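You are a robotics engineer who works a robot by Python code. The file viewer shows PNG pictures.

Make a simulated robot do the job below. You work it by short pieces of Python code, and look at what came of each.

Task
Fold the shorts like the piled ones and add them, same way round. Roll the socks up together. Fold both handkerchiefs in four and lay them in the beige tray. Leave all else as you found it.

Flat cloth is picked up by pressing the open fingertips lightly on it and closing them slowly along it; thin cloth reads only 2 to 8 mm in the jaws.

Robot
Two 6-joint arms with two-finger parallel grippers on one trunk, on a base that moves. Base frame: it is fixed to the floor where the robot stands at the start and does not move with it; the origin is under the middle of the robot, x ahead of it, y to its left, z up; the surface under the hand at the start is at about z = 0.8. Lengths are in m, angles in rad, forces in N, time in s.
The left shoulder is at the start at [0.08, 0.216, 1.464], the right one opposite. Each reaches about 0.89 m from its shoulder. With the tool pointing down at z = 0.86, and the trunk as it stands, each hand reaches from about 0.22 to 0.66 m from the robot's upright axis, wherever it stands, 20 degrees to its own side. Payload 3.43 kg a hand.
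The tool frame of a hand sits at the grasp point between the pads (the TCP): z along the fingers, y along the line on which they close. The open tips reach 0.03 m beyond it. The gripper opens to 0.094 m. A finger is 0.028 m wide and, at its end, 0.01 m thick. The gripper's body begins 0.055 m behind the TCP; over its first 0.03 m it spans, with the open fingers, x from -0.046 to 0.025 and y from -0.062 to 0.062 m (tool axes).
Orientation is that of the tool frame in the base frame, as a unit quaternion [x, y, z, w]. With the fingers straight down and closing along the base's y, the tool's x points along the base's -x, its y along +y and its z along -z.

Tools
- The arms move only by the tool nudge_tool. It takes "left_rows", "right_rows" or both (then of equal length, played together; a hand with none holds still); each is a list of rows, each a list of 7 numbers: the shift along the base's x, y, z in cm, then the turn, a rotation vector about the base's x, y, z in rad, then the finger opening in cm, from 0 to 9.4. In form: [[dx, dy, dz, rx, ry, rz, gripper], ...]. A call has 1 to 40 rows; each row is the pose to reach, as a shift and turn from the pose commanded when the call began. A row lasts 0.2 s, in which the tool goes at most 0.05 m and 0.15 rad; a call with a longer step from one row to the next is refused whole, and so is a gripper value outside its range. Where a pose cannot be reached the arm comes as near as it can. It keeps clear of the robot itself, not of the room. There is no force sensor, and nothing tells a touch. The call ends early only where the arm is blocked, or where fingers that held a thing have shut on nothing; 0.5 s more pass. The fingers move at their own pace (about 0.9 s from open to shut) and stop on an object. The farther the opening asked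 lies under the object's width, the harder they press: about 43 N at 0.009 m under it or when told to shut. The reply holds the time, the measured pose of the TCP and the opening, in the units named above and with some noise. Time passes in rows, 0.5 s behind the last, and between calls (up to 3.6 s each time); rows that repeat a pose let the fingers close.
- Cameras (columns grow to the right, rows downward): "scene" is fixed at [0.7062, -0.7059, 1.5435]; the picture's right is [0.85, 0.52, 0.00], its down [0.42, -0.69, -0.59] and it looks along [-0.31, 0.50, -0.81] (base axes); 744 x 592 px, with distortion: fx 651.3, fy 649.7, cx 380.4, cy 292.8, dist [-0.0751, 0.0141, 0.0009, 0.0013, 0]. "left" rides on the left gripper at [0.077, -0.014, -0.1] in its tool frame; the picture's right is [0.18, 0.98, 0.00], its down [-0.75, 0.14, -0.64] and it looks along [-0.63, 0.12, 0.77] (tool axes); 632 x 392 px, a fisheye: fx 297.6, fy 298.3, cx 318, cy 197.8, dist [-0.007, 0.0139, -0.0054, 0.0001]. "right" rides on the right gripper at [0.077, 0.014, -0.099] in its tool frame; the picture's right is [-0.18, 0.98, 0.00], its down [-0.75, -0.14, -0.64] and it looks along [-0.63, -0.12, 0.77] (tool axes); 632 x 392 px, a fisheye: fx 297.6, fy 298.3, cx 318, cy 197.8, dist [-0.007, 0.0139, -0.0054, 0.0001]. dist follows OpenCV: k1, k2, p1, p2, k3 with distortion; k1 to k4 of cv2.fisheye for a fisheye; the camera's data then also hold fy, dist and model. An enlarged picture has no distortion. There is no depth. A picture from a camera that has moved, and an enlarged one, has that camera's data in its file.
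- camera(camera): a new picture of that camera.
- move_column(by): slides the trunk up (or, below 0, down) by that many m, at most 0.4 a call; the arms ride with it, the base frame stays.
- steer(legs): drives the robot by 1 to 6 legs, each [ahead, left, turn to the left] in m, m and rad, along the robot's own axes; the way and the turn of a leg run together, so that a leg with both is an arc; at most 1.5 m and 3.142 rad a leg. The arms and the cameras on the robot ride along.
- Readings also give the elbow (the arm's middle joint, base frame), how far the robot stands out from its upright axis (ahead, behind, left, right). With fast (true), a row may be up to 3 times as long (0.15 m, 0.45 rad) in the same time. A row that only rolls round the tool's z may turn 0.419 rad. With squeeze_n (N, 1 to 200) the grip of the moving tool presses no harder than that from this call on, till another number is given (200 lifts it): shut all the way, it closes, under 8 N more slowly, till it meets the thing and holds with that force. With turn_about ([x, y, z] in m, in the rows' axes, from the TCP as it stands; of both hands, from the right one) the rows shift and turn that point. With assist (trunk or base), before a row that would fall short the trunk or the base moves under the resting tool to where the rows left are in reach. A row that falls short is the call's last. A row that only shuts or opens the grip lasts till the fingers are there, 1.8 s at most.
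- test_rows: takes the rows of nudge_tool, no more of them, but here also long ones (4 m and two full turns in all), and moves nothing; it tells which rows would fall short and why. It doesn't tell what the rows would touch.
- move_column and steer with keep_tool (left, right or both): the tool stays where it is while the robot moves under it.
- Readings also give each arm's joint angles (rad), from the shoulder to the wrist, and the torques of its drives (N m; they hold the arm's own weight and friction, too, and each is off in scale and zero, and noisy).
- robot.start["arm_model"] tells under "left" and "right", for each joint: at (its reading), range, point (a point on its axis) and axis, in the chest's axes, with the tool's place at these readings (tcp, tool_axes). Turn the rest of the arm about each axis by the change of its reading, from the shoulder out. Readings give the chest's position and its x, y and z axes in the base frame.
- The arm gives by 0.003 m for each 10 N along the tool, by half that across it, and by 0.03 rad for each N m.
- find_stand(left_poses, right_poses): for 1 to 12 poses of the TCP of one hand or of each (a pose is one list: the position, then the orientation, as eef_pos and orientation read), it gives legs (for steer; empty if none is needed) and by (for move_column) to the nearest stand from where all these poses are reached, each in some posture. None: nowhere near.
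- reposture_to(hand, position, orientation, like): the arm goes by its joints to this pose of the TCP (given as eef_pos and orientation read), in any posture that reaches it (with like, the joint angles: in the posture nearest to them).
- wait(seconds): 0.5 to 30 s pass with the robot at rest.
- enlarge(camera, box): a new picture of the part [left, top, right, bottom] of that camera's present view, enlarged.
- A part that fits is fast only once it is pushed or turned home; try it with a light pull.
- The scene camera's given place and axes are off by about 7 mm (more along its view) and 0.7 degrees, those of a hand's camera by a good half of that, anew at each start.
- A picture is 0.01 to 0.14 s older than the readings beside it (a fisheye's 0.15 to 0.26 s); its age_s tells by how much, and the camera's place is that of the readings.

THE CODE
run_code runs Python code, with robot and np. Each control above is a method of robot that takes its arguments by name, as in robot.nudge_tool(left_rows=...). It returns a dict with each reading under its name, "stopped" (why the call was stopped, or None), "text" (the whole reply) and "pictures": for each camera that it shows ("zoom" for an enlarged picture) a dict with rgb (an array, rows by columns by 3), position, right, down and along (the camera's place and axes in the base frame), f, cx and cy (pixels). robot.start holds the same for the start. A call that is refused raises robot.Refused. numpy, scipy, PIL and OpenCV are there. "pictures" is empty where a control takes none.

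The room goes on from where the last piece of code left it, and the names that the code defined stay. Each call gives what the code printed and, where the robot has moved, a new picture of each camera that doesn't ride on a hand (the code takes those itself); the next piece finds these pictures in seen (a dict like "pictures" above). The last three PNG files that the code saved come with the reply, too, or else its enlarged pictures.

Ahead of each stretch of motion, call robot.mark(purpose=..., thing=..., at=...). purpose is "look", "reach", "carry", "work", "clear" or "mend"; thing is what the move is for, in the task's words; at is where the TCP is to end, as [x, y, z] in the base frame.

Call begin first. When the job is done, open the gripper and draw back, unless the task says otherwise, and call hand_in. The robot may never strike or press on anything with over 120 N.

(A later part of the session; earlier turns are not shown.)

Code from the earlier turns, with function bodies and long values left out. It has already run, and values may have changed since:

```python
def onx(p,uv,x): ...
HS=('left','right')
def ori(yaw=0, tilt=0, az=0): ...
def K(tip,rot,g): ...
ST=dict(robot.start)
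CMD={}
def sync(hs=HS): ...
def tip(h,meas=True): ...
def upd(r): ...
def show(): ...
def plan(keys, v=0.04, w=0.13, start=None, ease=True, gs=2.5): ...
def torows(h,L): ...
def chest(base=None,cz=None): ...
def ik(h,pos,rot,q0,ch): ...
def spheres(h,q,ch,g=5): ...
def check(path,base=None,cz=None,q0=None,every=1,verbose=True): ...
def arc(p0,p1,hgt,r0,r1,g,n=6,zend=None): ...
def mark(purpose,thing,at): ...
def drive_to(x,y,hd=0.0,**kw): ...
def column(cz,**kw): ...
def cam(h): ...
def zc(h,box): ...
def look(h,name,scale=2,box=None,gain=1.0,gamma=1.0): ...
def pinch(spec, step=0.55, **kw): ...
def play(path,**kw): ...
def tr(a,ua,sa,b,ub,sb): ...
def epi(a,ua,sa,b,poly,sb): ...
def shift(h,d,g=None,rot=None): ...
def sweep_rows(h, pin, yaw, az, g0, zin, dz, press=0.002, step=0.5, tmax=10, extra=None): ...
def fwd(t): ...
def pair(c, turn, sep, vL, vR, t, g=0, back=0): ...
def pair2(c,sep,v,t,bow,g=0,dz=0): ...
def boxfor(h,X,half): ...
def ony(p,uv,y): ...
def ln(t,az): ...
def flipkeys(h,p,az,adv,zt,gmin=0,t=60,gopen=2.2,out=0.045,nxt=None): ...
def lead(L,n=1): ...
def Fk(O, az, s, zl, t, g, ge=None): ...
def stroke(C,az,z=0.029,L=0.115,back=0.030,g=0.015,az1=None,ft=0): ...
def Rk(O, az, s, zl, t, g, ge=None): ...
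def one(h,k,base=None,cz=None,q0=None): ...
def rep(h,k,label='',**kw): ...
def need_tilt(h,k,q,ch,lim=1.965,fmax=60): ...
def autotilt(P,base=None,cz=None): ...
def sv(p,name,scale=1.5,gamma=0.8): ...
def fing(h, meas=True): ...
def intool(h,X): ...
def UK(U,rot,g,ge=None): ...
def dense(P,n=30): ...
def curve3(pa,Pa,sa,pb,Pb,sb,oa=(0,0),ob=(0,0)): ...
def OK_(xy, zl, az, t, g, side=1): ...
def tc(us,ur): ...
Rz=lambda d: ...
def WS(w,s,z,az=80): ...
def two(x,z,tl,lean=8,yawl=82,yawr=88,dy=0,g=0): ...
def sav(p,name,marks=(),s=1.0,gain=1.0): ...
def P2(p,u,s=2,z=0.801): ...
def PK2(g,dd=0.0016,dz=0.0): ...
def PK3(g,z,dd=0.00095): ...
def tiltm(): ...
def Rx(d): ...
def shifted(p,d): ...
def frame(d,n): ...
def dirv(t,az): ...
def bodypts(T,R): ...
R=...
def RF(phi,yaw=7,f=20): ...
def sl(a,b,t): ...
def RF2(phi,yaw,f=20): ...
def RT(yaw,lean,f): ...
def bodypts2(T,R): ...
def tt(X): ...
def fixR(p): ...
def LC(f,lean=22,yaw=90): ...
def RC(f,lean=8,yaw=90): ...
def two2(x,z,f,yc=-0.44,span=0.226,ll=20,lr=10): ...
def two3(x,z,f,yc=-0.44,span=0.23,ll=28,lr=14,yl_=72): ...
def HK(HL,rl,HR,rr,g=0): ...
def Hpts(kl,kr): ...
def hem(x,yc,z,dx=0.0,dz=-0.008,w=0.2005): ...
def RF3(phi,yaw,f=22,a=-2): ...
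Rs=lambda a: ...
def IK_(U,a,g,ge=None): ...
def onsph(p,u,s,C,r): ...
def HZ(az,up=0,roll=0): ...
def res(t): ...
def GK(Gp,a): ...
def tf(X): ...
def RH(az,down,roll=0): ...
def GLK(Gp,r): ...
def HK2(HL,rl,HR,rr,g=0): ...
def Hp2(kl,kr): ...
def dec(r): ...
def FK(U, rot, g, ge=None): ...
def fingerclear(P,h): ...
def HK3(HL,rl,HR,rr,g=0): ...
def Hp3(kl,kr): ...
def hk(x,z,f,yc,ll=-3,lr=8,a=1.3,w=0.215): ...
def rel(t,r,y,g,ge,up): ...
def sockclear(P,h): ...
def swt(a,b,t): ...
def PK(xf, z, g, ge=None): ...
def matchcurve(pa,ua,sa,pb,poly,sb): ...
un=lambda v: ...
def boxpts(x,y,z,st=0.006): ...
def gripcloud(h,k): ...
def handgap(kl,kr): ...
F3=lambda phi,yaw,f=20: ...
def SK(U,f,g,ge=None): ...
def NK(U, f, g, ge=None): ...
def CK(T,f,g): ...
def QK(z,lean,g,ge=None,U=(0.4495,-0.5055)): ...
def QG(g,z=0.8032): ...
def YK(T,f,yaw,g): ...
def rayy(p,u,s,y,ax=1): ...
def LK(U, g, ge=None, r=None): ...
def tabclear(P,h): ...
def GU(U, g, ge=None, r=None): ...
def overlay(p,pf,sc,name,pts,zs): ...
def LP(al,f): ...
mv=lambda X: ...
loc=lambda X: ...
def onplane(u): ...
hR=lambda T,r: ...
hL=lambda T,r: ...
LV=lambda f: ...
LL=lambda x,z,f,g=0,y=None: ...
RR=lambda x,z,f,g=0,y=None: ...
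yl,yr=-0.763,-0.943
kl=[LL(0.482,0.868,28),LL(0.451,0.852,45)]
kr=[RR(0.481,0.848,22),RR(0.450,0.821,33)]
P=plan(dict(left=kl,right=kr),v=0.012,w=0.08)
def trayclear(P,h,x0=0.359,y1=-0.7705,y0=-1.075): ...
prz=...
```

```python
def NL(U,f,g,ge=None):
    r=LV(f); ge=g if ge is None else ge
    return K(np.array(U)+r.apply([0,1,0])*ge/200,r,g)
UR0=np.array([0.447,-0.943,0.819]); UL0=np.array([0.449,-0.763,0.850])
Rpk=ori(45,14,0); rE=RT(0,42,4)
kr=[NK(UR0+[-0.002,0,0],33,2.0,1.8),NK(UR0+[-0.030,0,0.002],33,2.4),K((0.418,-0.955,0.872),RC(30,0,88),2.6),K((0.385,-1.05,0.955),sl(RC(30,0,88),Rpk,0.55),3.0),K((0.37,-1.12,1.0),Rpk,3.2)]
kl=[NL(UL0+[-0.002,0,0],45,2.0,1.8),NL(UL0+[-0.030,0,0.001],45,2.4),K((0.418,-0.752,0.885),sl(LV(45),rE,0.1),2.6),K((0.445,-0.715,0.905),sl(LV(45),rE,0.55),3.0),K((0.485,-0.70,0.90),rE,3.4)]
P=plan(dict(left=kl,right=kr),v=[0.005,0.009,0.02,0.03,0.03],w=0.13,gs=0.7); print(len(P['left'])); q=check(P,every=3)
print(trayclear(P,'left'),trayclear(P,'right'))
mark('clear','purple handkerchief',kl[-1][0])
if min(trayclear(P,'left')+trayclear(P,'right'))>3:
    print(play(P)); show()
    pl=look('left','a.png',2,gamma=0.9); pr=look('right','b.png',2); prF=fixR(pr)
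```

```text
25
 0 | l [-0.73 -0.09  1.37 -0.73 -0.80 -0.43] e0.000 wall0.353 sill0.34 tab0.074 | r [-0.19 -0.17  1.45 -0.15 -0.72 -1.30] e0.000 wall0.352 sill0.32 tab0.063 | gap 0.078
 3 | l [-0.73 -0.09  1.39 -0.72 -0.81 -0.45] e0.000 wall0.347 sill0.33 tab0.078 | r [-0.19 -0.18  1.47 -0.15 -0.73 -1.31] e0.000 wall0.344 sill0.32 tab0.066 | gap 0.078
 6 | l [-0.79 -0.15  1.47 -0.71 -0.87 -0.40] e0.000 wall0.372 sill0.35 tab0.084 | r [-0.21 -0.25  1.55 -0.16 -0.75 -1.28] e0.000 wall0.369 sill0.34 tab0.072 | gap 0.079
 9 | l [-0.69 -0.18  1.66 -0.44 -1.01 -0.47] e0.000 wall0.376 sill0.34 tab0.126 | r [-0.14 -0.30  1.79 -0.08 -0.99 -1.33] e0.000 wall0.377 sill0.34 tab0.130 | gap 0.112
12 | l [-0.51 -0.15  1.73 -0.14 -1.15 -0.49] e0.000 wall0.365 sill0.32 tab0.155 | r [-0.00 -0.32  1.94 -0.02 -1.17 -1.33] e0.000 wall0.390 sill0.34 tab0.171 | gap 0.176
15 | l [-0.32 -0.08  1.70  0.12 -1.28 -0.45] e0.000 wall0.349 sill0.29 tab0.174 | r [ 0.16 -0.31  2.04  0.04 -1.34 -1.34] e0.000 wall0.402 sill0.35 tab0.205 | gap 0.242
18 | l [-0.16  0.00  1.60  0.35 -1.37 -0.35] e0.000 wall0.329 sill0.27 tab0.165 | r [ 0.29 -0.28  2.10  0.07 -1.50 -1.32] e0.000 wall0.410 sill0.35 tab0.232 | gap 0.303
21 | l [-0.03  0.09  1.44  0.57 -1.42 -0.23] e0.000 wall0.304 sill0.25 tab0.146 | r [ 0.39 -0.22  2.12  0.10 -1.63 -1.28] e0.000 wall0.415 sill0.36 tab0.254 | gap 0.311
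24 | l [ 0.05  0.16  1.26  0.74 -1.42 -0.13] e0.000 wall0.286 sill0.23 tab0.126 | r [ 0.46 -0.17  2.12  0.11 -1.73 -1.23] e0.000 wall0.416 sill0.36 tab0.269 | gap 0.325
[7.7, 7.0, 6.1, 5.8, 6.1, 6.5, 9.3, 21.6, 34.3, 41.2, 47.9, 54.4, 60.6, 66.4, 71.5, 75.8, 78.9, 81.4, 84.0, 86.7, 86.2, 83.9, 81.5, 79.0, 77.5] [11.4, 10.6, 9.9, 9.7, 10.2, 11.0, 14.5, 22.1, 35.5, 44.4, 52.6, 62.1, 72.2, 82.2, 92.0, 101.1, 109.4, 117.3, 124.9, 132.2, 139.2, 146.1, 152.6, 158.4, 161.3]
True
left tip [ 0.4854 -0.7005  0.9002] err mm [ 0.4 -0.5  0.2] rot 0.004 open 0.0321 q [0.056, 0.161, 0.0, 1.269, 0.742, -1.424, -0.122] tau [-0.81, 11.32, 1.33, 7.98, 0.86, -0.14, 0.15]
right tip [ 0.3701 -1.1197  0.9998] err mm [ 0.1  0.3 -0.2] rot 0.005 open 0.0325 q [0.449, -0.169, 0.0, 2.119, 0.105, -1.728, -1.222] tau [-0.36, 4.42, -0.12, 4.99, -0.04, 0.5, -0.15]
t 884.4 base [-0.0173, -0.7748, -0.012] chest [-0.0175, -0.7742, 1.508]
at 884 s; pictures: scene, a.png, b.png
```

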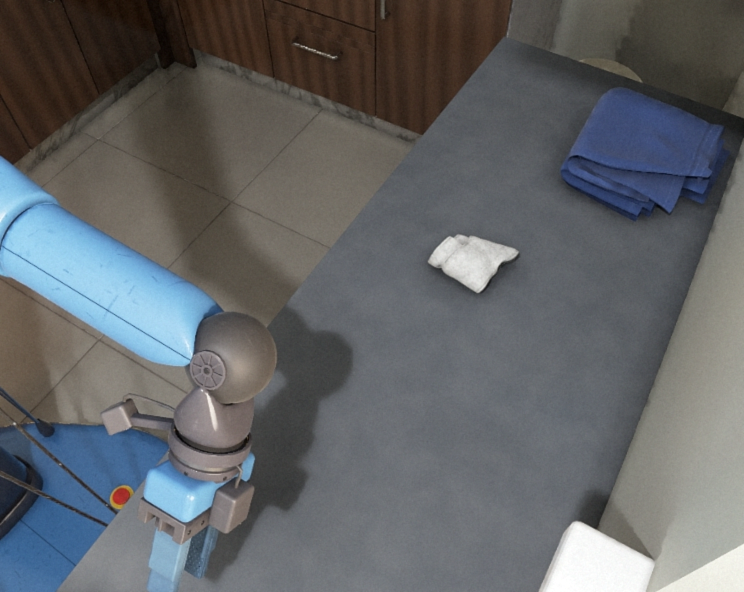

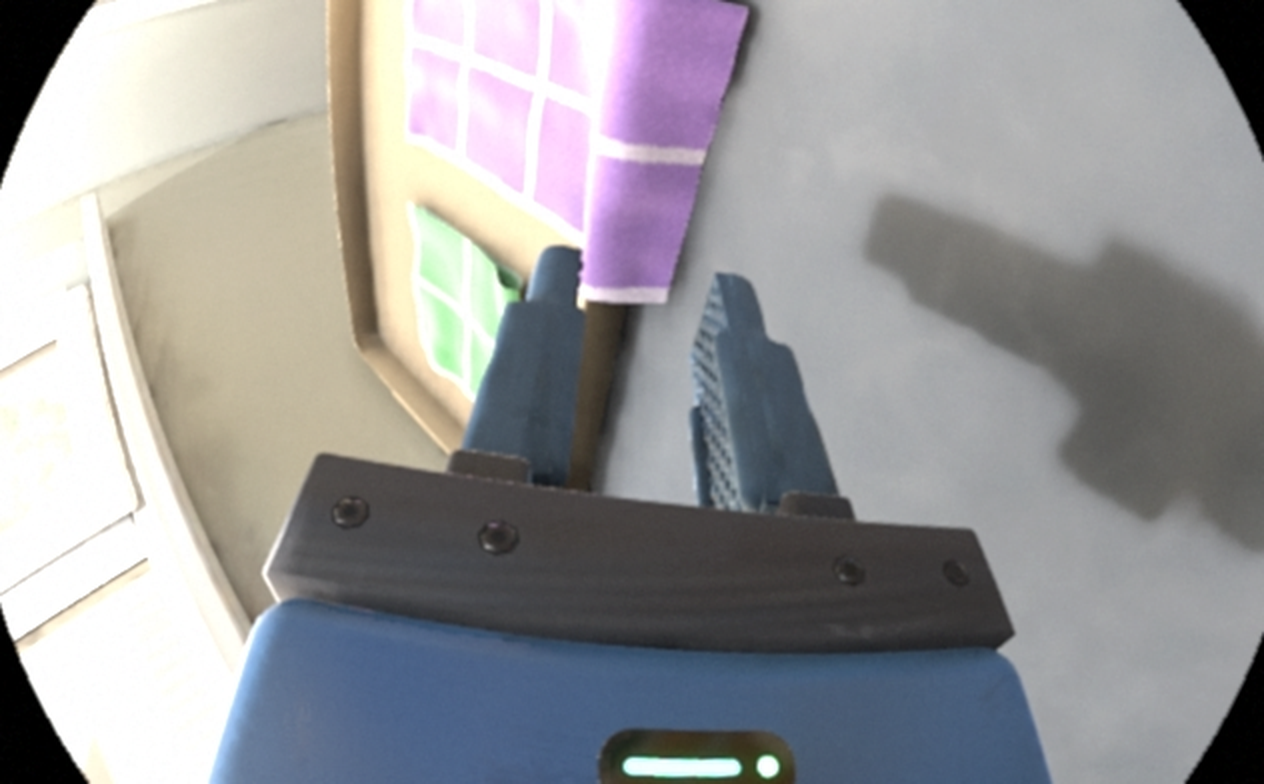

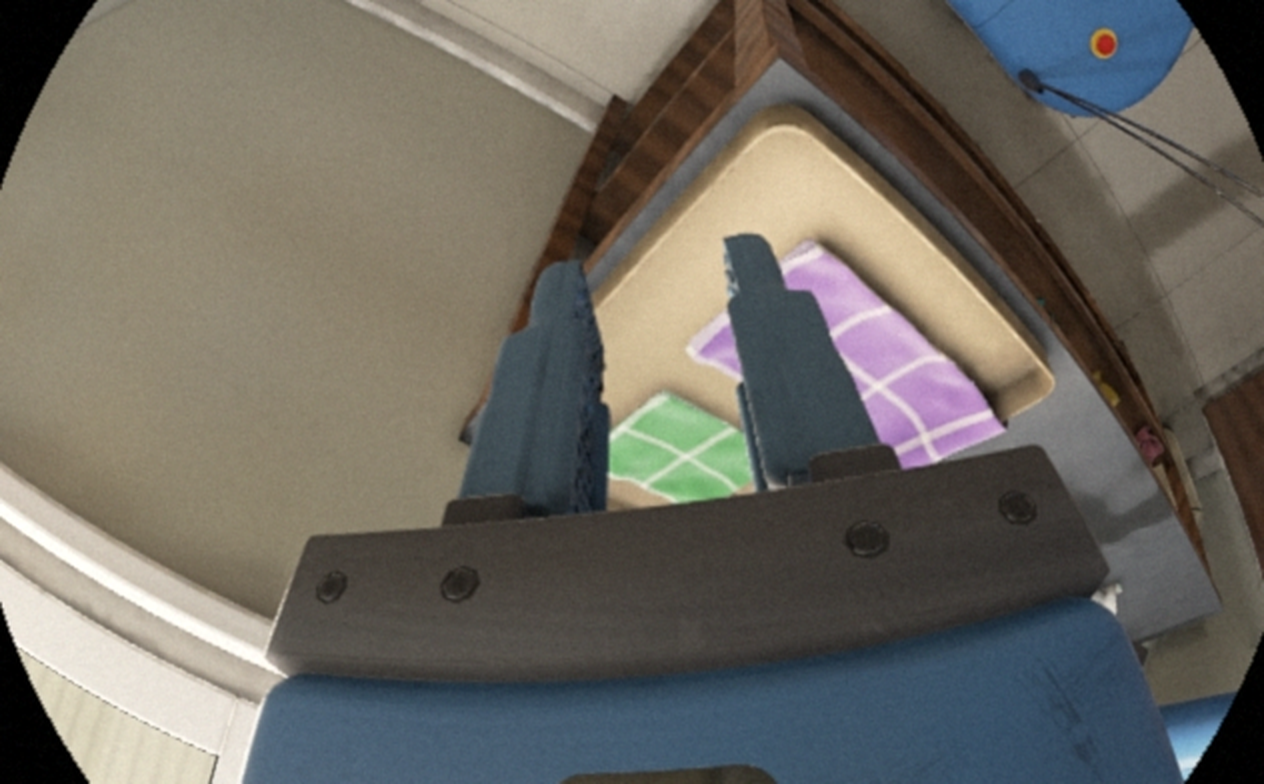

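```python
print({k:ST[k] for k in ST if 'out' in k})
mark('reach','purple handkerchief',K((0.495,-0.76,0.835),RT(0,55,0),3)[0])
r=drive_to(0.005,-0.92,-0.012,keep_tool='left'); print(r.get('stopped'))
r=column(1.41,keep_tool='left'); print(r.get('stopped'))
CMD['left']=(CMD['left'][0],CMD['left'][1],3.4); CMD['right']=(CMD['right'][0],CMD['right'][1],3.2)
show()
```

```text
{'stands out': [0.54, 0.4, 0.35, 0.41], "left joints allow a turn about the tool's z of": [2.793, -3.142], "right joints allow a turn about the tool's z of": [4.189, -1.745], 'left hand out of reach, approached as far as the arm can': 'row 8 (row 8: joint 3 at its end (1 is at the shoulder); short by 0.014 m and 0.07 rad)', 'right hand out of reach, approached as far as the arm can': 'row 1'}
None
None
left tip [ 0.4849 -0.7005  0.9004] err mm [0. 0. 0.] rot 0.000 open 0.0321 q [0.417, 0.161, 0.0, 1.58, 0.74, -1.895, -0.183] tau [-0.75, 12.01, 1.16, 7.79, 0.82, 0.02, 0.1]
right tip [ 0.3924 -1.2656  0.9024] err mm [0. 0. 0.] rot 0.000 open 0.0325 q [0.449, -0.162, 0.0, 2.117, 0.11, -1.737, -1.222] tau [0.11, 4.73, -0.21, 4.57, 0.09, 0.31, -0.15]
t 890.3 base [0.0033, -0.9191, -0.014] chest [0.0041, -0.9201, 1.41]
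at 890 s; pictures: scene
```

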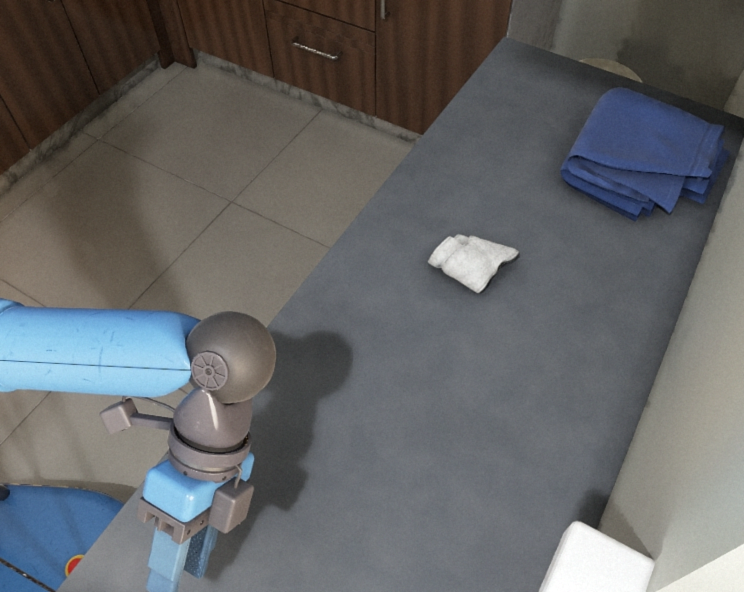

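```python
plz=look('left','a.png',1.5,[190,0,410,170],gain=0.85); pr=look('right','b.png',2); prF=fixR(pr)
```

```text
at 890 s; pictures: a.png, b.png
```

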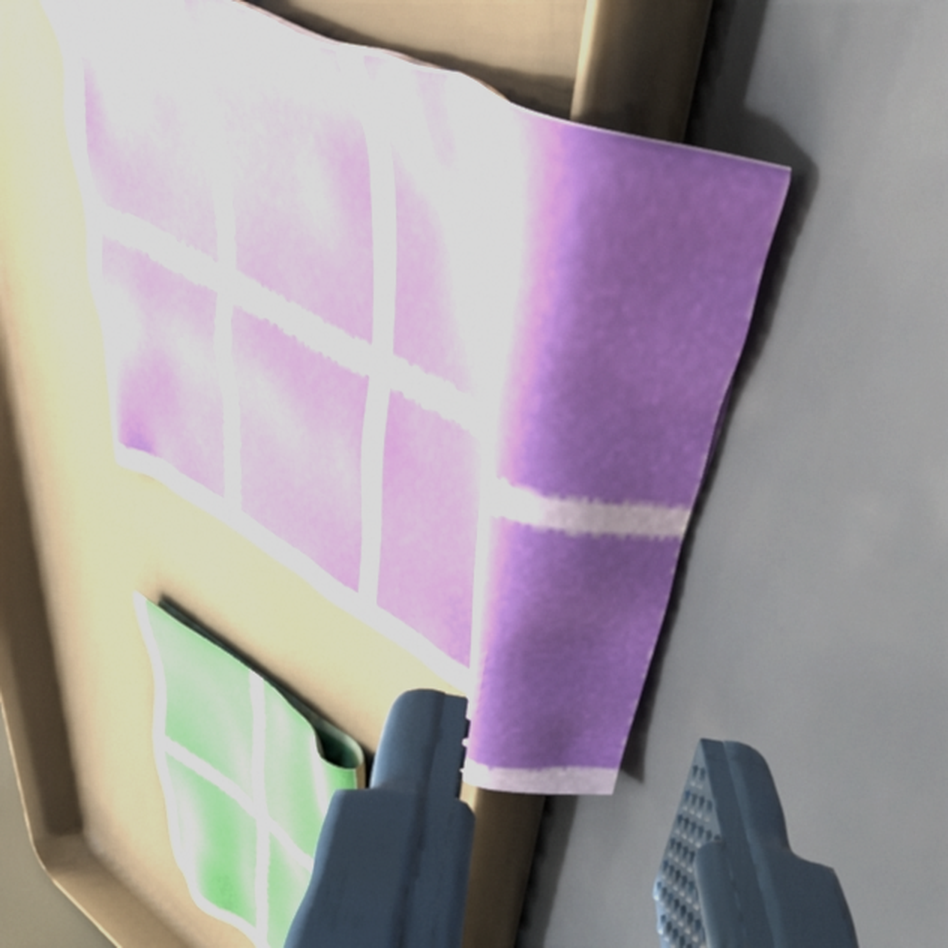

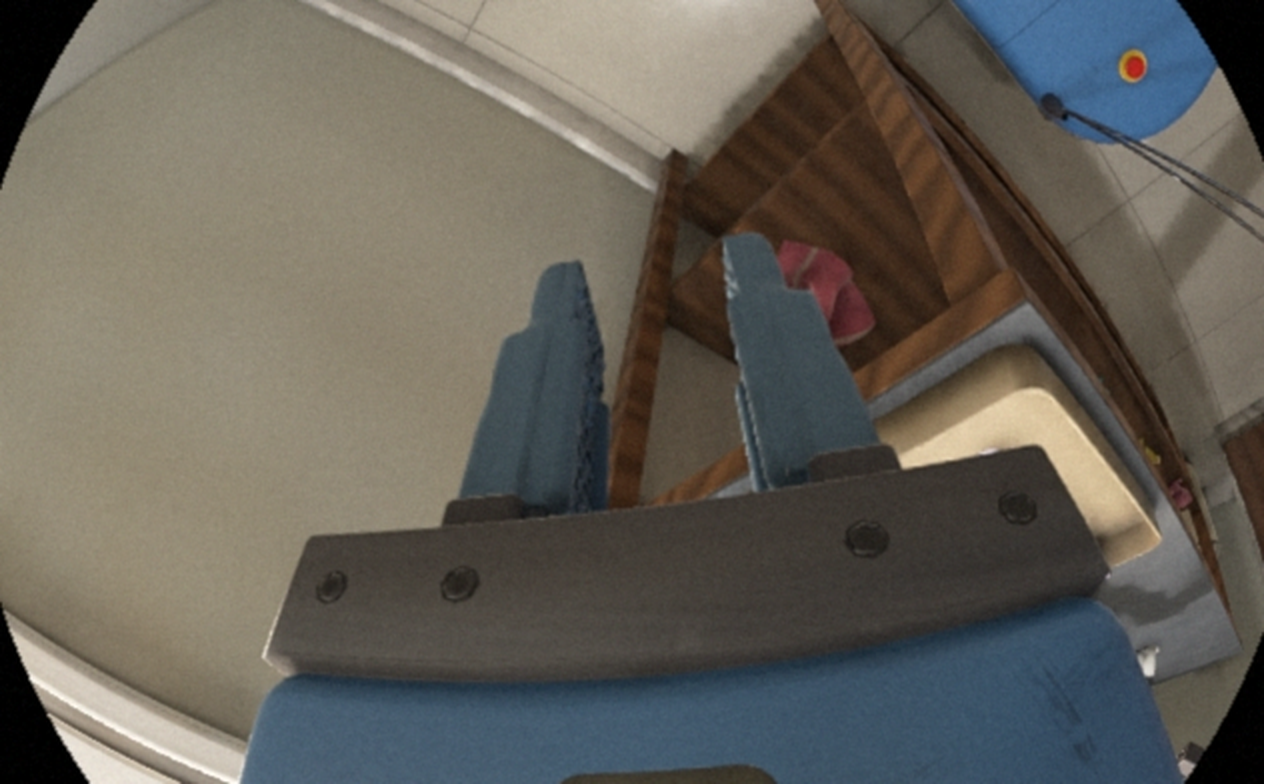

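```python
prOld=shifted(prF,[-0.0223,0.1459,0.0974])
print('tube end',tr(plz,(790,168),1.5,prOld,(1004,430),2),'stripe end',tr(plz,(686,523),1.5,prOld,(936,461),2))
print('cross u21',tr(plz,(485,492),1.5,prOld,(925,436),2),'cross u14',tr(plz,(380,372),1.5,prOld,(878,388),2),'far right corner',tr(plz,(117,458),1.5,prOld,(686,350),2),'green',tr(plz,(137,594),1.5,prOld,(667,393),2))
print('near right end',P2(prOld,(812,241),2,0.808))
for x in (0.49,0.495,0.50): print(np.round(rayy(plz,(686,523),1.5,x,0),4))
for x in (0.555,0.56,0.565): print(np.round(rayy(plz,(612,793),1.5,x,0),4))
print('rim',[np.round(P2(plz,u,1.5,0.835),4) for u in [(578,100),(592,10),(472,800),(466,930)]],'foot',[np.round(P2(plz,u,1.5,0.80),4) for u in [(688,130),(708,10),(543,805),(521,940)]])
print(plz['position'])
```

```text
tube end (array([ 0.4198, -0.7399,  0.8228]), np.float64(0.0056)) stripe end (array([ 0.485 , -0.7462,  0.8195]), np.float64(0.0105))
cross u21 (array([ 0.4819, -0.7897,  0.8265]), np.float64(0.0032)) cross u14 (array([ 0.4805, -0.8511,  0.8073]), np.float64(0.0001)) far right corner (array([ 0.552 , -0.9902,  0.8064]), np.float64(0.0001)) green (array([ 0.5958, -0.975 ,  0.8128]), np.float64(0.0004))
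near right end [ 0.4186 -0.9927  0.808 ]
[ 0.49   -0.7665  0.7797]
[ 0.495  -0.7741  0.7675]
[ 0.5    -0.7817  0.7552]
[ 0.555  -0.753   0.8022]
[ 0.56   -0.757   0.7958]
[ 0.565  -0.7609  0.7894]
rim [array([ 0.4133, -0.7742,  0.835 ]), array([ 0.4021, -0.7742,  0.835 ]), array([ 0.5572, -0.7739,  0.835 ]), array([ 0.6003, -0.7686,  0.835 ])] foot [array([ 0.4155, -0.7763,  0.8   ]), array([ 0.3986, -0.7775,  0.8   ]), array([ 0.5748, -0.7766,  0.8   ]), array([ 0.6285, -0.7739,  0.8   ])]
[ 0.399  -0.6285  1.002 ]
at 890 s; pictures: none, as the robot has not moved
```

```python
plA=plz
rS=RT(0,59,5)
kl=[K((0.447,-0.712,0.836),rS,3.6)]
P=plan(dict(left=kl),v=0.018,w=0.1); q=check(P,every=2); print(trayclear(P,'left',y1=-0.773),[round(float(gripcloud('left',k)[:,2].min()),4) for k in P['left']])
mark('reach','purple handkerchief',K((0.485,-0.76,0.84),rS,3)[0])
print(play(P)); show()
pl=look('left','b.png',2,gain=0.9); plz=look('left','a.png',1.5,[210,20,450,240],gamma=0.9)
```

```text
0 | l [ 0.43  0.15  1.54  0.77 -1.88 -0.21] e0.000 wall0.291 sill0.24 tab0.114 | gap 0.356
 2 | l [ 0.49  0.13  1.39  0.87 -1.83 -0.33] e0.000 wall0.311 sill0.27 tab0.067 | gap 0.356
 4 | l [ 0.53  0.14  1.23  0.94 -1.81 -0.45] e0.000 wall0.326 sill0.30 tab0.030 | gap 0.360
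[68.5, 51.2, 34.0, 16.9, 7.5] [0.8715, 0.8542, 0.837, 0.8199, 0.8105]
True
left tip [ 0.447  -0.7125  0.8357] err mm [-0.  -0.5 -0.3] rot 0.003 open 0.0351 q [0.538, 0.14, 0.0, 1.23, 0.941, -1.813, -0.45] tau [-1.13, 10.18, 1.23, 7.83, 0.93, -0.42, 0.15]
right tip [ 0.3925 -1.2656  0.9022] err mm [ 0.1  0.  -0.2] rot 0.000 open 0.0325 q [0.449, -0.162, 0.0, 2.115, 0.11, -1.737, -1.222] tau [0.09, 4.25, -0.2, 4.72, 0.05, 0.5, -0.15]
t 891.6 base [0.0033, -0.9191, -0.014] chest [0.0042, -0.92, 1.41]
at 892 s; pictures: scene, b.png, a.png
```

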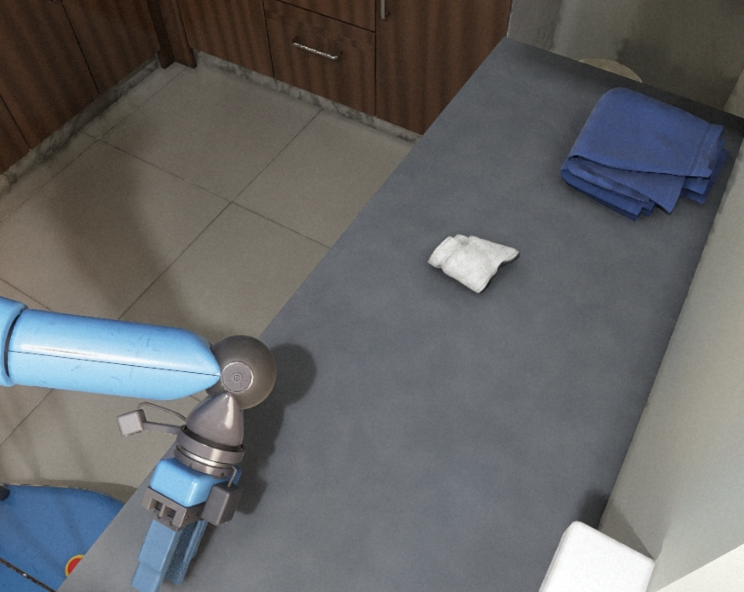

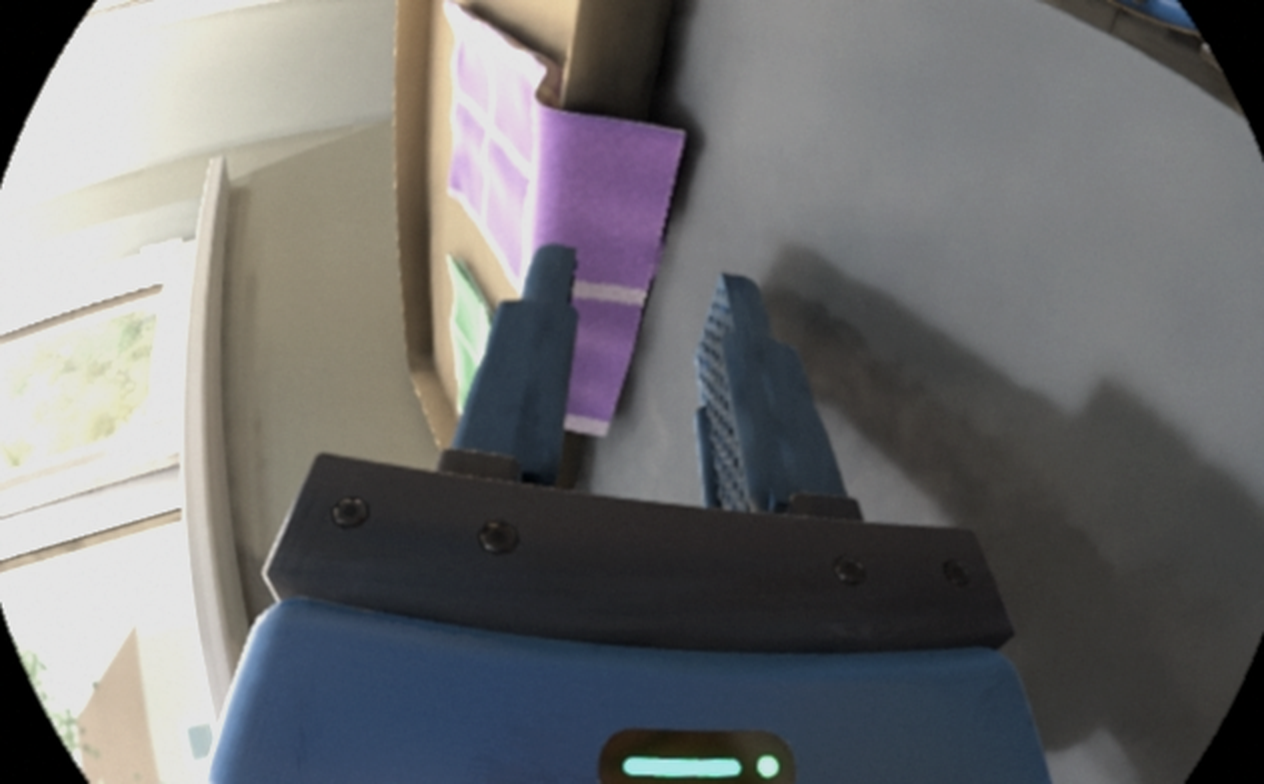

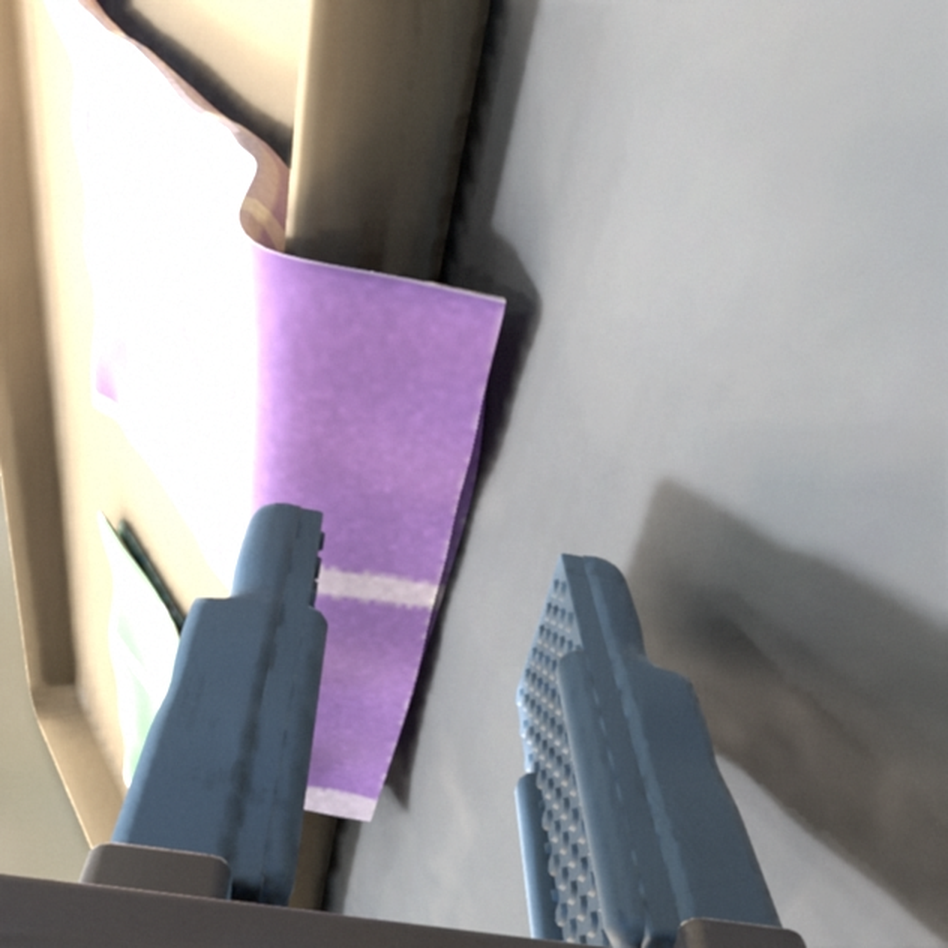

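```python
plB=plz
for n,a,b in [('tube end',(790,168),(505,299)),('stripe near',(689,511),(438,586)),('stripe far',(683,537),(433,609)),('far corner',(612,793),(371,821)),('border',(619,770),(377,801))]:
    print(n,tr(plA,a,1.5,plB,b,1.5))
polyA=[(790,168),(762,270),(740,360),(715,425),(689,511)]
for u in [(495,350),(483,405),(468,455),(452,520)]: print('upper',u,matchcurve(plB,u,1.5,plA,polyA,1.5))
print('rim',[np.round(P2(plB,u,1.5,0.835),4) for u in [(291,235),(310,30)]],'foot',[np.round(P2(plB,u,1.5,0.80),4) for u in [(442,270),(488,20),(334,830)]])
plz2=look('left','a.png',1.5,[290,60,350,220],gamma=0.7)
```

```text
tube end (array([ 0.4158, -0.7503,  0.8031]), np.float64(0.0002))
stripe near (array([ 0.479 , -0.7542,  0.7997]), np.float64(0.0001))
stripe far (array([ 0.4847, -0.7536,  0.8001]), np.float64(0.0))
far corner (array([ 0.5517, -0.7505,  0.8063]), np.float64(0.0001))
border (array([ 0.5448, -0.751 ,  0.8054]), np.float64(0.0002))
upper (495, 350) (array([ 0.4244, -0.7503,  0.8029]), 0.0001, array([775., 223.]))
upper (483, 405) (array([ 0.4349, -0.7505,  0.8024]), 0.0, array([757., 289.]))
upper (468, 455) (array([ 0.444 , -0.749 ,  0.8042]), 0.0, array([744., 345.]))
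upper (452, 520) (array([ 0.4607, -0.7523,  0.8017]), 0.0001, array([714., 429.]))
rim [array([ 0.4124, -0.7689,  0.835 ]), array([ 0.3848, -0.7684,  0.835 ])] foot [array([ 0.4204, -0.7752,  0.8   ]), array([ 0.3818, -0.7756,  0.8   ]), array([ 0.5868, -0.7761,  0.8   ])]
at 892 s; pictures: a.png
```

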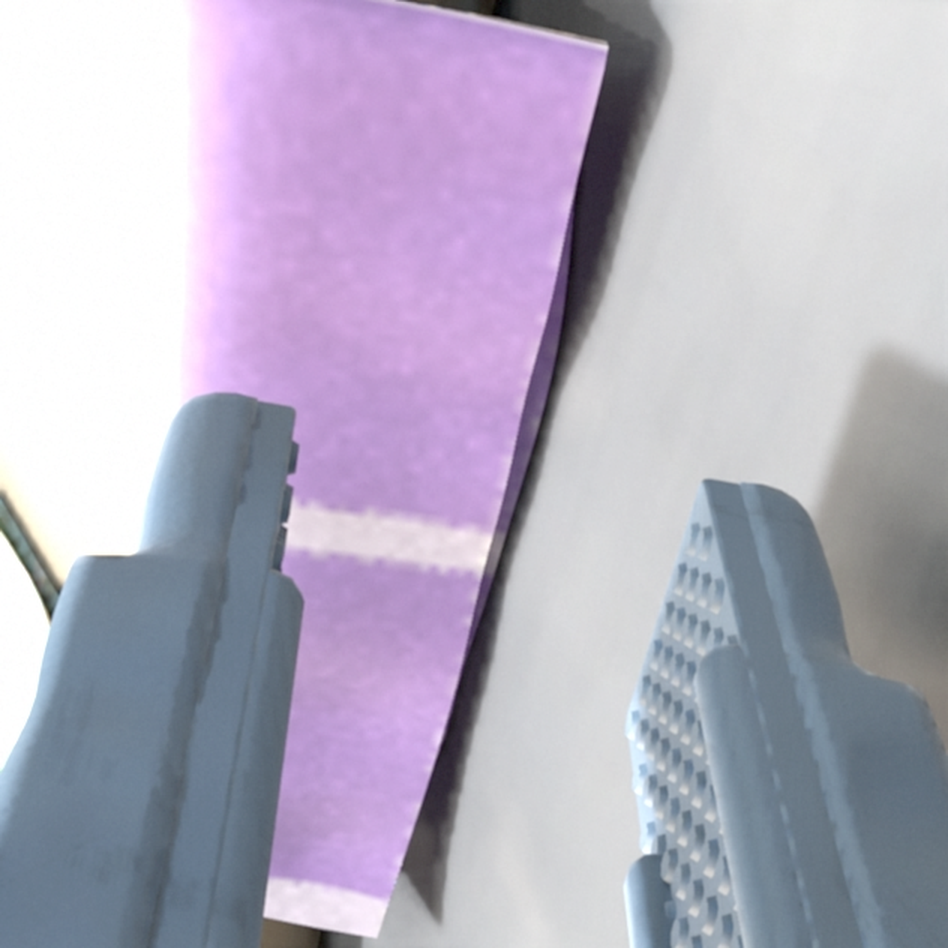

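```python
rD=RC(6,0,85)
kr=[K((0.405,-1.12,0.905),sl(Rpk,rD,0.45),1.6),K((0.426,-0.99,0.875),rD,0.3),K((0.429,-0.968,0.832),rD,0.0)]
P=plan(dict(right=kr),v=[0.04,0.035,0.02],w=0.12); print(len(P['right'])); q=check(P,every=3); print(trayclear(P,'right',y1=-0.773))
mark('reach','purple handkerchief',K((0.429,-0.968,0.804),rD,0)[0])
print(play(P)); show()
prz=look('right','b.png',1.5,[170,10,450,250]); prf=fixR(prz)
```

```text
11
 0 | r [ 0.38 -0.18  2.13  0.09 -1.74 -1.20] e0.000 wall0.389 sill0.33 tab0.173 | gap 0.361
 3 | r [-0.04 -0.17  2.14  0.01 -1.79 -1.06] e0.000 wall0.368 sill0.31 tab0.176 | gap 0.362
 6 | r [-0.38 -0.04  1.96 -0.04 -1.80 -1.02] e0.000 wall0.341 sill0.29 tab0.160 | gap 0.268
 9 | r [-0.49  0.02  1.75 -0.05 -1.68 -1.02] e0.000 wall0.331 sill0.28 tab0.117 | gap 0.208
10 | r [-0.49  0.02  1.71 -0.05 -1.65 -1.01] e0.000 wall0.331 sill0.29 tab0.106 | gap 0.203
[93.8, 95.6, 91.6, 72.6, 64.6, 58.1, 62.4, 60.4, 54.5, 39.0, 27.5]
True
left tip [ 0.447  -0.7125  0.836 ] err mm [-0.  -0.5 -0. ] rot 0.003 open 0.0351 q [0.536, 0.138, 0.0, 1.232, 0.939, -1.813, -0.449] tau [-0.92, 10.84, 1.24, 7.45, 1.05, -0.39, 0.15]
right tip [ 0.4287 -0.9677  0.8312] err mm [-0.3  0.3 -0.8] rot 0.003 open 0.0 q [-0.497, 0.024, 0.0, 1.714, -0.045, -1.646, -1.009] tau [-0.33, 7.6, -0.06, 4.82, -0.1, 0.36, -0.13]
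t 894.3 base [0.0033, -0.9191, -0.014] chest [0.0041, -0.9202, 1.4099]
at 894 s; pictures: scene, b.png
```

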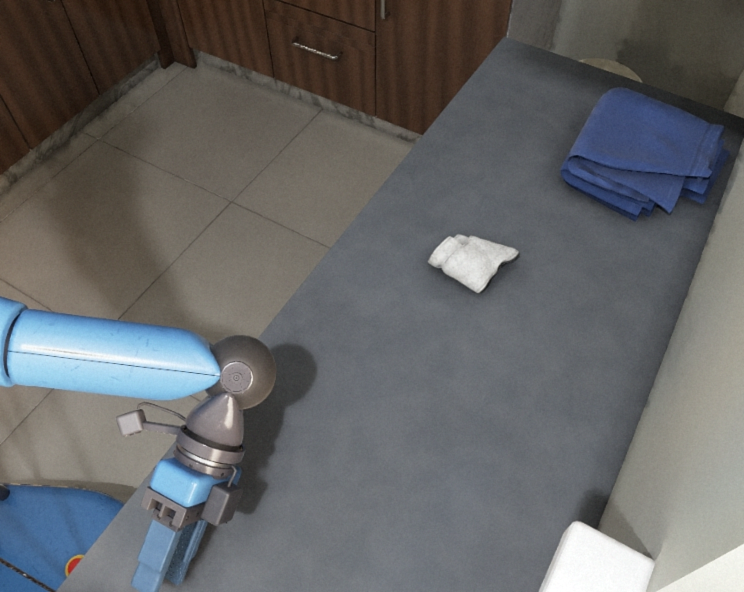

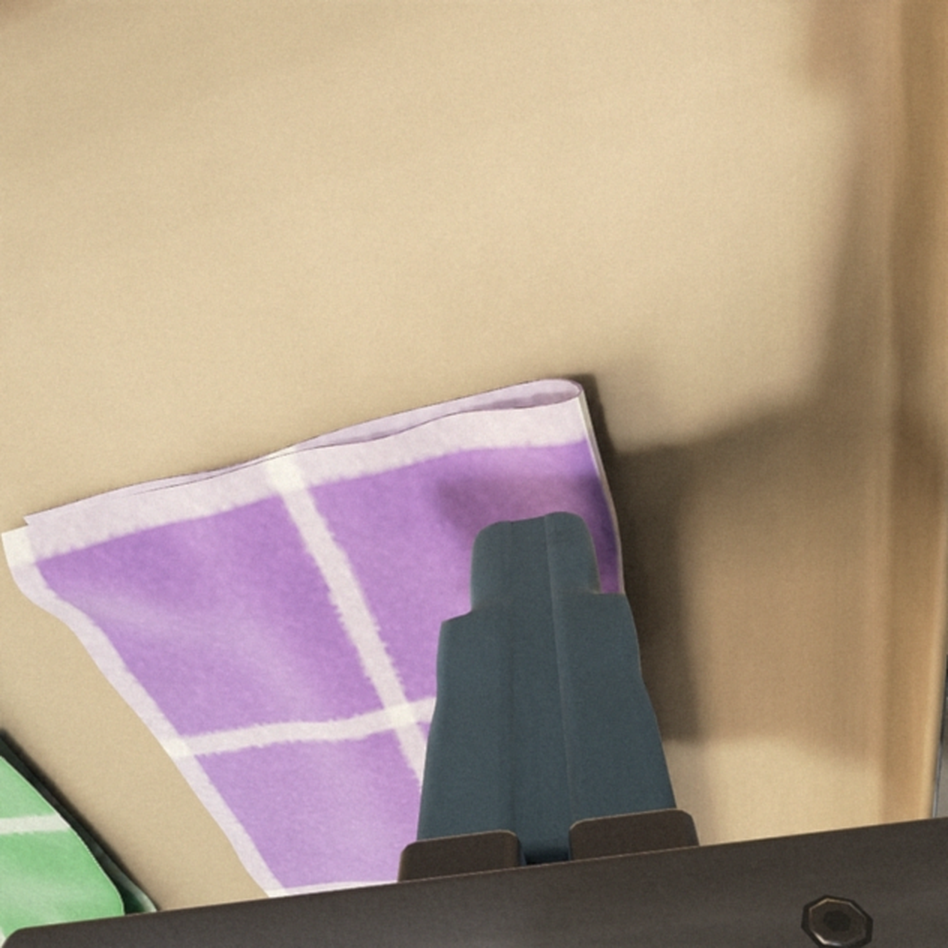

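```python
print([np.round(P2(prf,u,1.5,z),4) for u,z in [((583,392),0.808),((620,560),0.808),((2,535),0.807),((25,515),0.805),((283,452),0.807)]])
xe=P2(prf,(612,500),1.5,0.808)[0]; xp=xe+0.0095; print(xp)
kr=[K((xp,-0.967,0.812),rD,0),K((xp,-0.967,0.8035),rD,0),K((xp,-0.9685,0.8033),rD,0),K((xp,-0.985,0.8033),rD,0)]
P=plan(dict(right=kr),v=[0.011,0.004,0.0015,0.005],w=0.1); print(len(P['right']))
mark('work','purple handkerchief',kr[-1][0])
print(play(P)); show()
prz=look('right','b.png',1.5,[170,10,450,250]); prf=fixR(prz); plz=look('left','a.png',1.5,[210,20,450,240],gamma=0.9)
```

```text
[array([ 0.414 , -0.9947,  0.808 ]), array([ 0.4135, -0.9584,  0.808 ]), array([ 0.5496, -0.9941,  0.807 ]), array([ 0.5424, -0.9965,  0.805 ]), array([ 0.4757, -0.9969,  0.807 ])]
0.4221496845786523
10
True
left tip [ 0.4467 -0.7122  0.836 ] err mm [-0.3 -0.2 -0. ] rot 0.003 open 0.0351 q [0.536, 0.14, 0.0, 1.232, 0.939, -1.813, -0.449] tau [-0.99, 10.2, 1.36, 7.68, 1.05, -0.41, 0.15]
right tip [ 0.4224 -0.9837  0.8059] err mm [0.2 1.3 2.6] rot 0.006 open 0.0 q [-0.463, -0.014, 0.0, 1.676, -0.042, -1.566, -1.04] tau [0.58, 3.64, -0.18, 2.68, -0.41, -0.14, -0.17]
t 896.6 base [0.0033, -0.9191, -0.014] chest [0.0035, -0.9197, 1.41]
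at 897 s; pictures: scene, b.png, a.png
```

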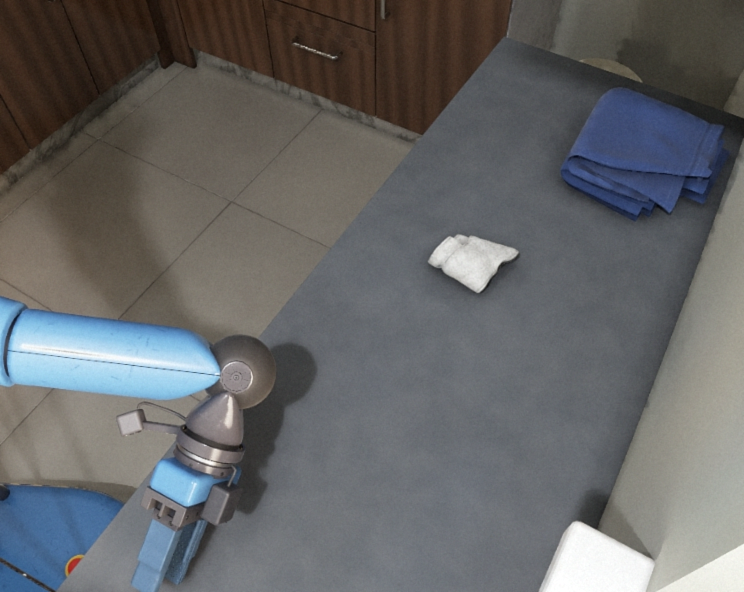

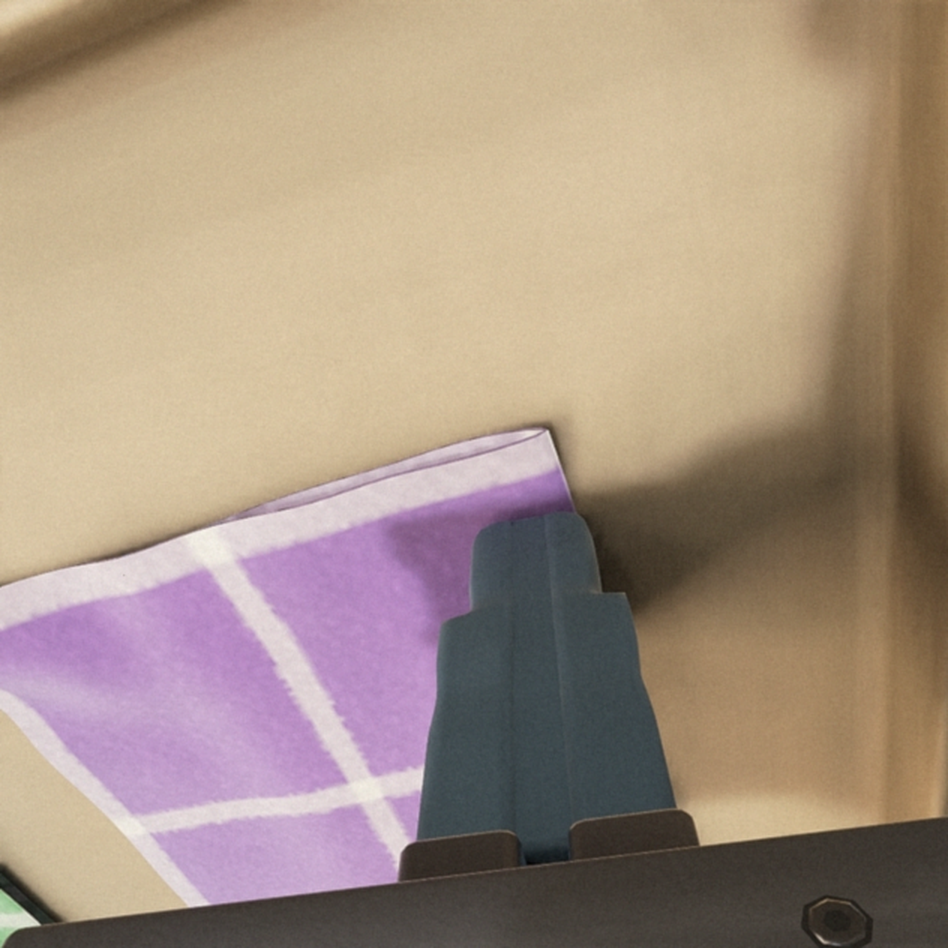

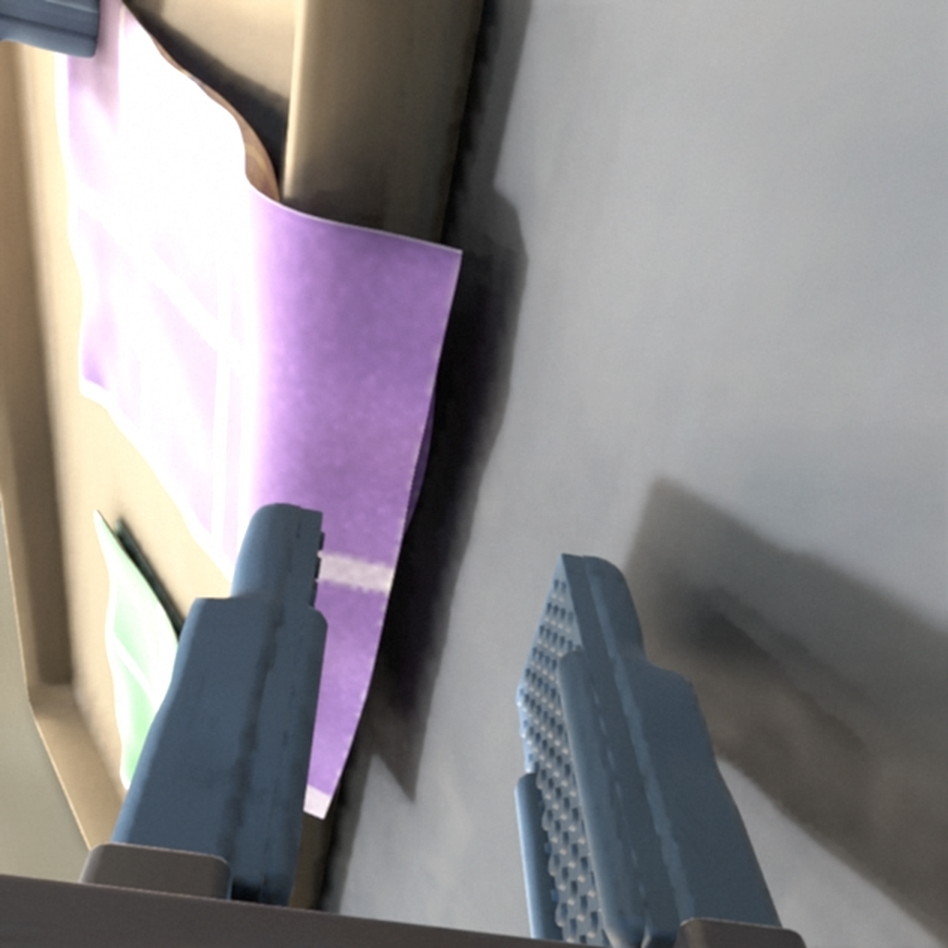

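```python
plC=plz
for n,u in [('tube end',(462,251)),('stripe',(392,578)),('lower layer',(428,460)),('far corner',(327,819))]:
    print(n,[ (np.round(X,3).tolist(),round(float(np.hypot(X[1]+0.777,X[2]-0.833)),3)) for X in [P2(plC,u,1.5,z) for z in (0.810,0.815,0.82,0.825)]])
# light direction from the lower finger's tip and its shadow
rl=R.from_quat(ST['left_orientation']); Tl=tip('left'); F=Tl+rl.apply([0.014,-0.0175,0]); Sh=P2(plC,(658,478),1.5,0.798)
print('finger corners',[np.round(Tl+rl.apply([0.014,s*0.0175,0]),3) for s in(1,-1)],'shadow',Sh)
print('shadow tube end',P2(plC,(515,205),1.5,0.798),'was',P2(plB,(537,292),1.5,0.798),'far',P2(plC,(414,798),1.5,0.798),'was',P2(plB,(407,810),1.5,0.798),'mid',P2(plC,(478,500),1.5,0.798))
print('rim',[np.round(P2(plC,u,1.5,0.831),4) for u in [(287,190),(305,30)]])
print([np.round(P2(prf,u,1.5,z),4) for u,z in [((548,430),0.809),((195,533),0.809)]])
```

```text
tube end [([0.41, -0.756, 0.81], 0.031), ([0.407, -0.749, 0.815], 0.033), ([0.405, -0.742, 0.82], 0.037), ([0.402, -0.735, 0.825], 0.043)]
stripe [([0.477, -0.758, 0.81], 0.03), ([0.471, -0.751, 0.815], 0.032), ([0.465, -0.744, 0.82], 0.036), ([0.46, -0.736, 0.825], 0.041)]
lower layer [([0.447, -0.753, 0.81], 0.033), ([0.442, -0.747, 0.815], 0.035), ([0.438, -0.74, 0.82], 0.039), ([0.434, -0.733, 0.825], 0.045)]
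far corner [([0.566, -0.766, 0.81], 0.025), ([0.556, -0.759, 0.815], 0.026), ([0.546, -0.751, 0.82], 0.029), ([0.536, -0.744, 0.825], 0.034)]
finger corners [array([ 0.433, -0.704,  0.82 ]), array([ 0.433, -0.722,  0.85 ])] shadow [ 0.4264 -0.7088  0.798 ]
shadow tube end [ 0.404  -0.7602  0.798 ] was [ 0.414  -0.7488  0.798 ] far [ 0.5407 -0.7457  0.798 ] was [ 0.547  -0.7471  0.798 ] mid [ 0.4553 -0.7504  0.798 ]
rim [array([ 0.409 , -0.7801,  0.831 ]), array([ 0.3864, -0.7783,  0.831 ])]
[array([ 0.4118, -1.015 ,  0.809 ]), array([ 0.479 , -1.0113,  0.809 ])]
at 897 s; pictures: none, as the robot has not moved
```

```python
rS0=RT(0,58,0); xm=0.476
kl=[LK((0.470,-0.728,0.8135),4.2,r=rS0),LK((xm,-0.745,0.8115),4.4,r=rS0),LK((xm,-0.762,0.812),4.4,r=rS0)]
kr=[K((xp,-0.989,0.8040),rD,0)]*3
P=plan(dict(left=kl,right=kr),v=[0.01,0.007,0.006],w=0.1); print(len(P['left'])); q=check(P,every=3); print([round(float(gripcloud('left',k)[:,2].min()),4) for k in P['left']])
mark('reach','purple handkerchief',kl[-1][0])
print(play(P)); show()
plz=look('left','a.png',1.5,[250,60,410,230],gamma=0.85); pl=look('left','b.png',2,gain=0.9)
```

```text
10
 0 | l [ 0.51  0.16  1.21  0.94 -1.80 -0.44] e0.000 wall0.320 sill0.29 tab0.030 | r [-0.46 -0.02  1.67 -0.04 -1.56 -1.04] e0.000 wall0.338 sill0.30 tab0.077 | gap 0.212
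 3 | l [ 0.42  0.22  1.11  0.92 -1.78 -0.42] e0.000 wall0.294 sill0.26 tab0.028 | r [-0.45 -0.02  1.68 -0.04 -1.56 -1.05] e0.000 wall0.338 sill0.30 tab0.078 | gap 0.197
 6 | l [ 0.37  0.22  1.11  0.94 -1.74 -0.39] e0.000 wall0.287 sill0.25 tab0.027 | r [-0.45 -0.02  1.68 -0.04 -1.56 -1.05] e0.000 wall0.338 sill0.30 tab0.078 | gap 0.180
 9 | l [ 0.34  0.21  1.14  0.95 -1.71 -0.37] e0.000 wall0.287 sill0.25 tab0.027 | r [-0.45 -0.02  1.68 -0.04 -1.56 -1.05] e0.000 wall0.338 sill0.30 tab0.078 | gap 0.165
[0.8093, 0.8074, 0.8057, 0.8043, 0.8034, 0.8026, 0.8022, 0.8022, 0.8024, 0.8027]
True
left tip [ 0.4754 -0.7735  0.8308] err mm [-0.6  0.2  0.2] rot 0.004 open 0.0451 q [0.342, 0.199, 0.0, 1.15, 0.944, -1.719, -0.365] tau [-0.74, 11.76, 1.22, 7.82, 1.14, -0.3, 0.15]
right tip [ 0.4221 -0.9883  0.806 ] err mm [-0.   0.7  2. ] rot 0.004 open 0.0 q [-0.454, -0.019, 0.0, 1.682, -0.042, -1.567, -1.051] tau [0.25, 4.73, -0.28, 3.34, -0.17, 0.08, -0.17]
t 899.3 base [0.0033, -0.9192, -0.014] chest [0.0037, -0.92, 1.4099]
at 899 s; pictures: scene, a.png, b.png
```

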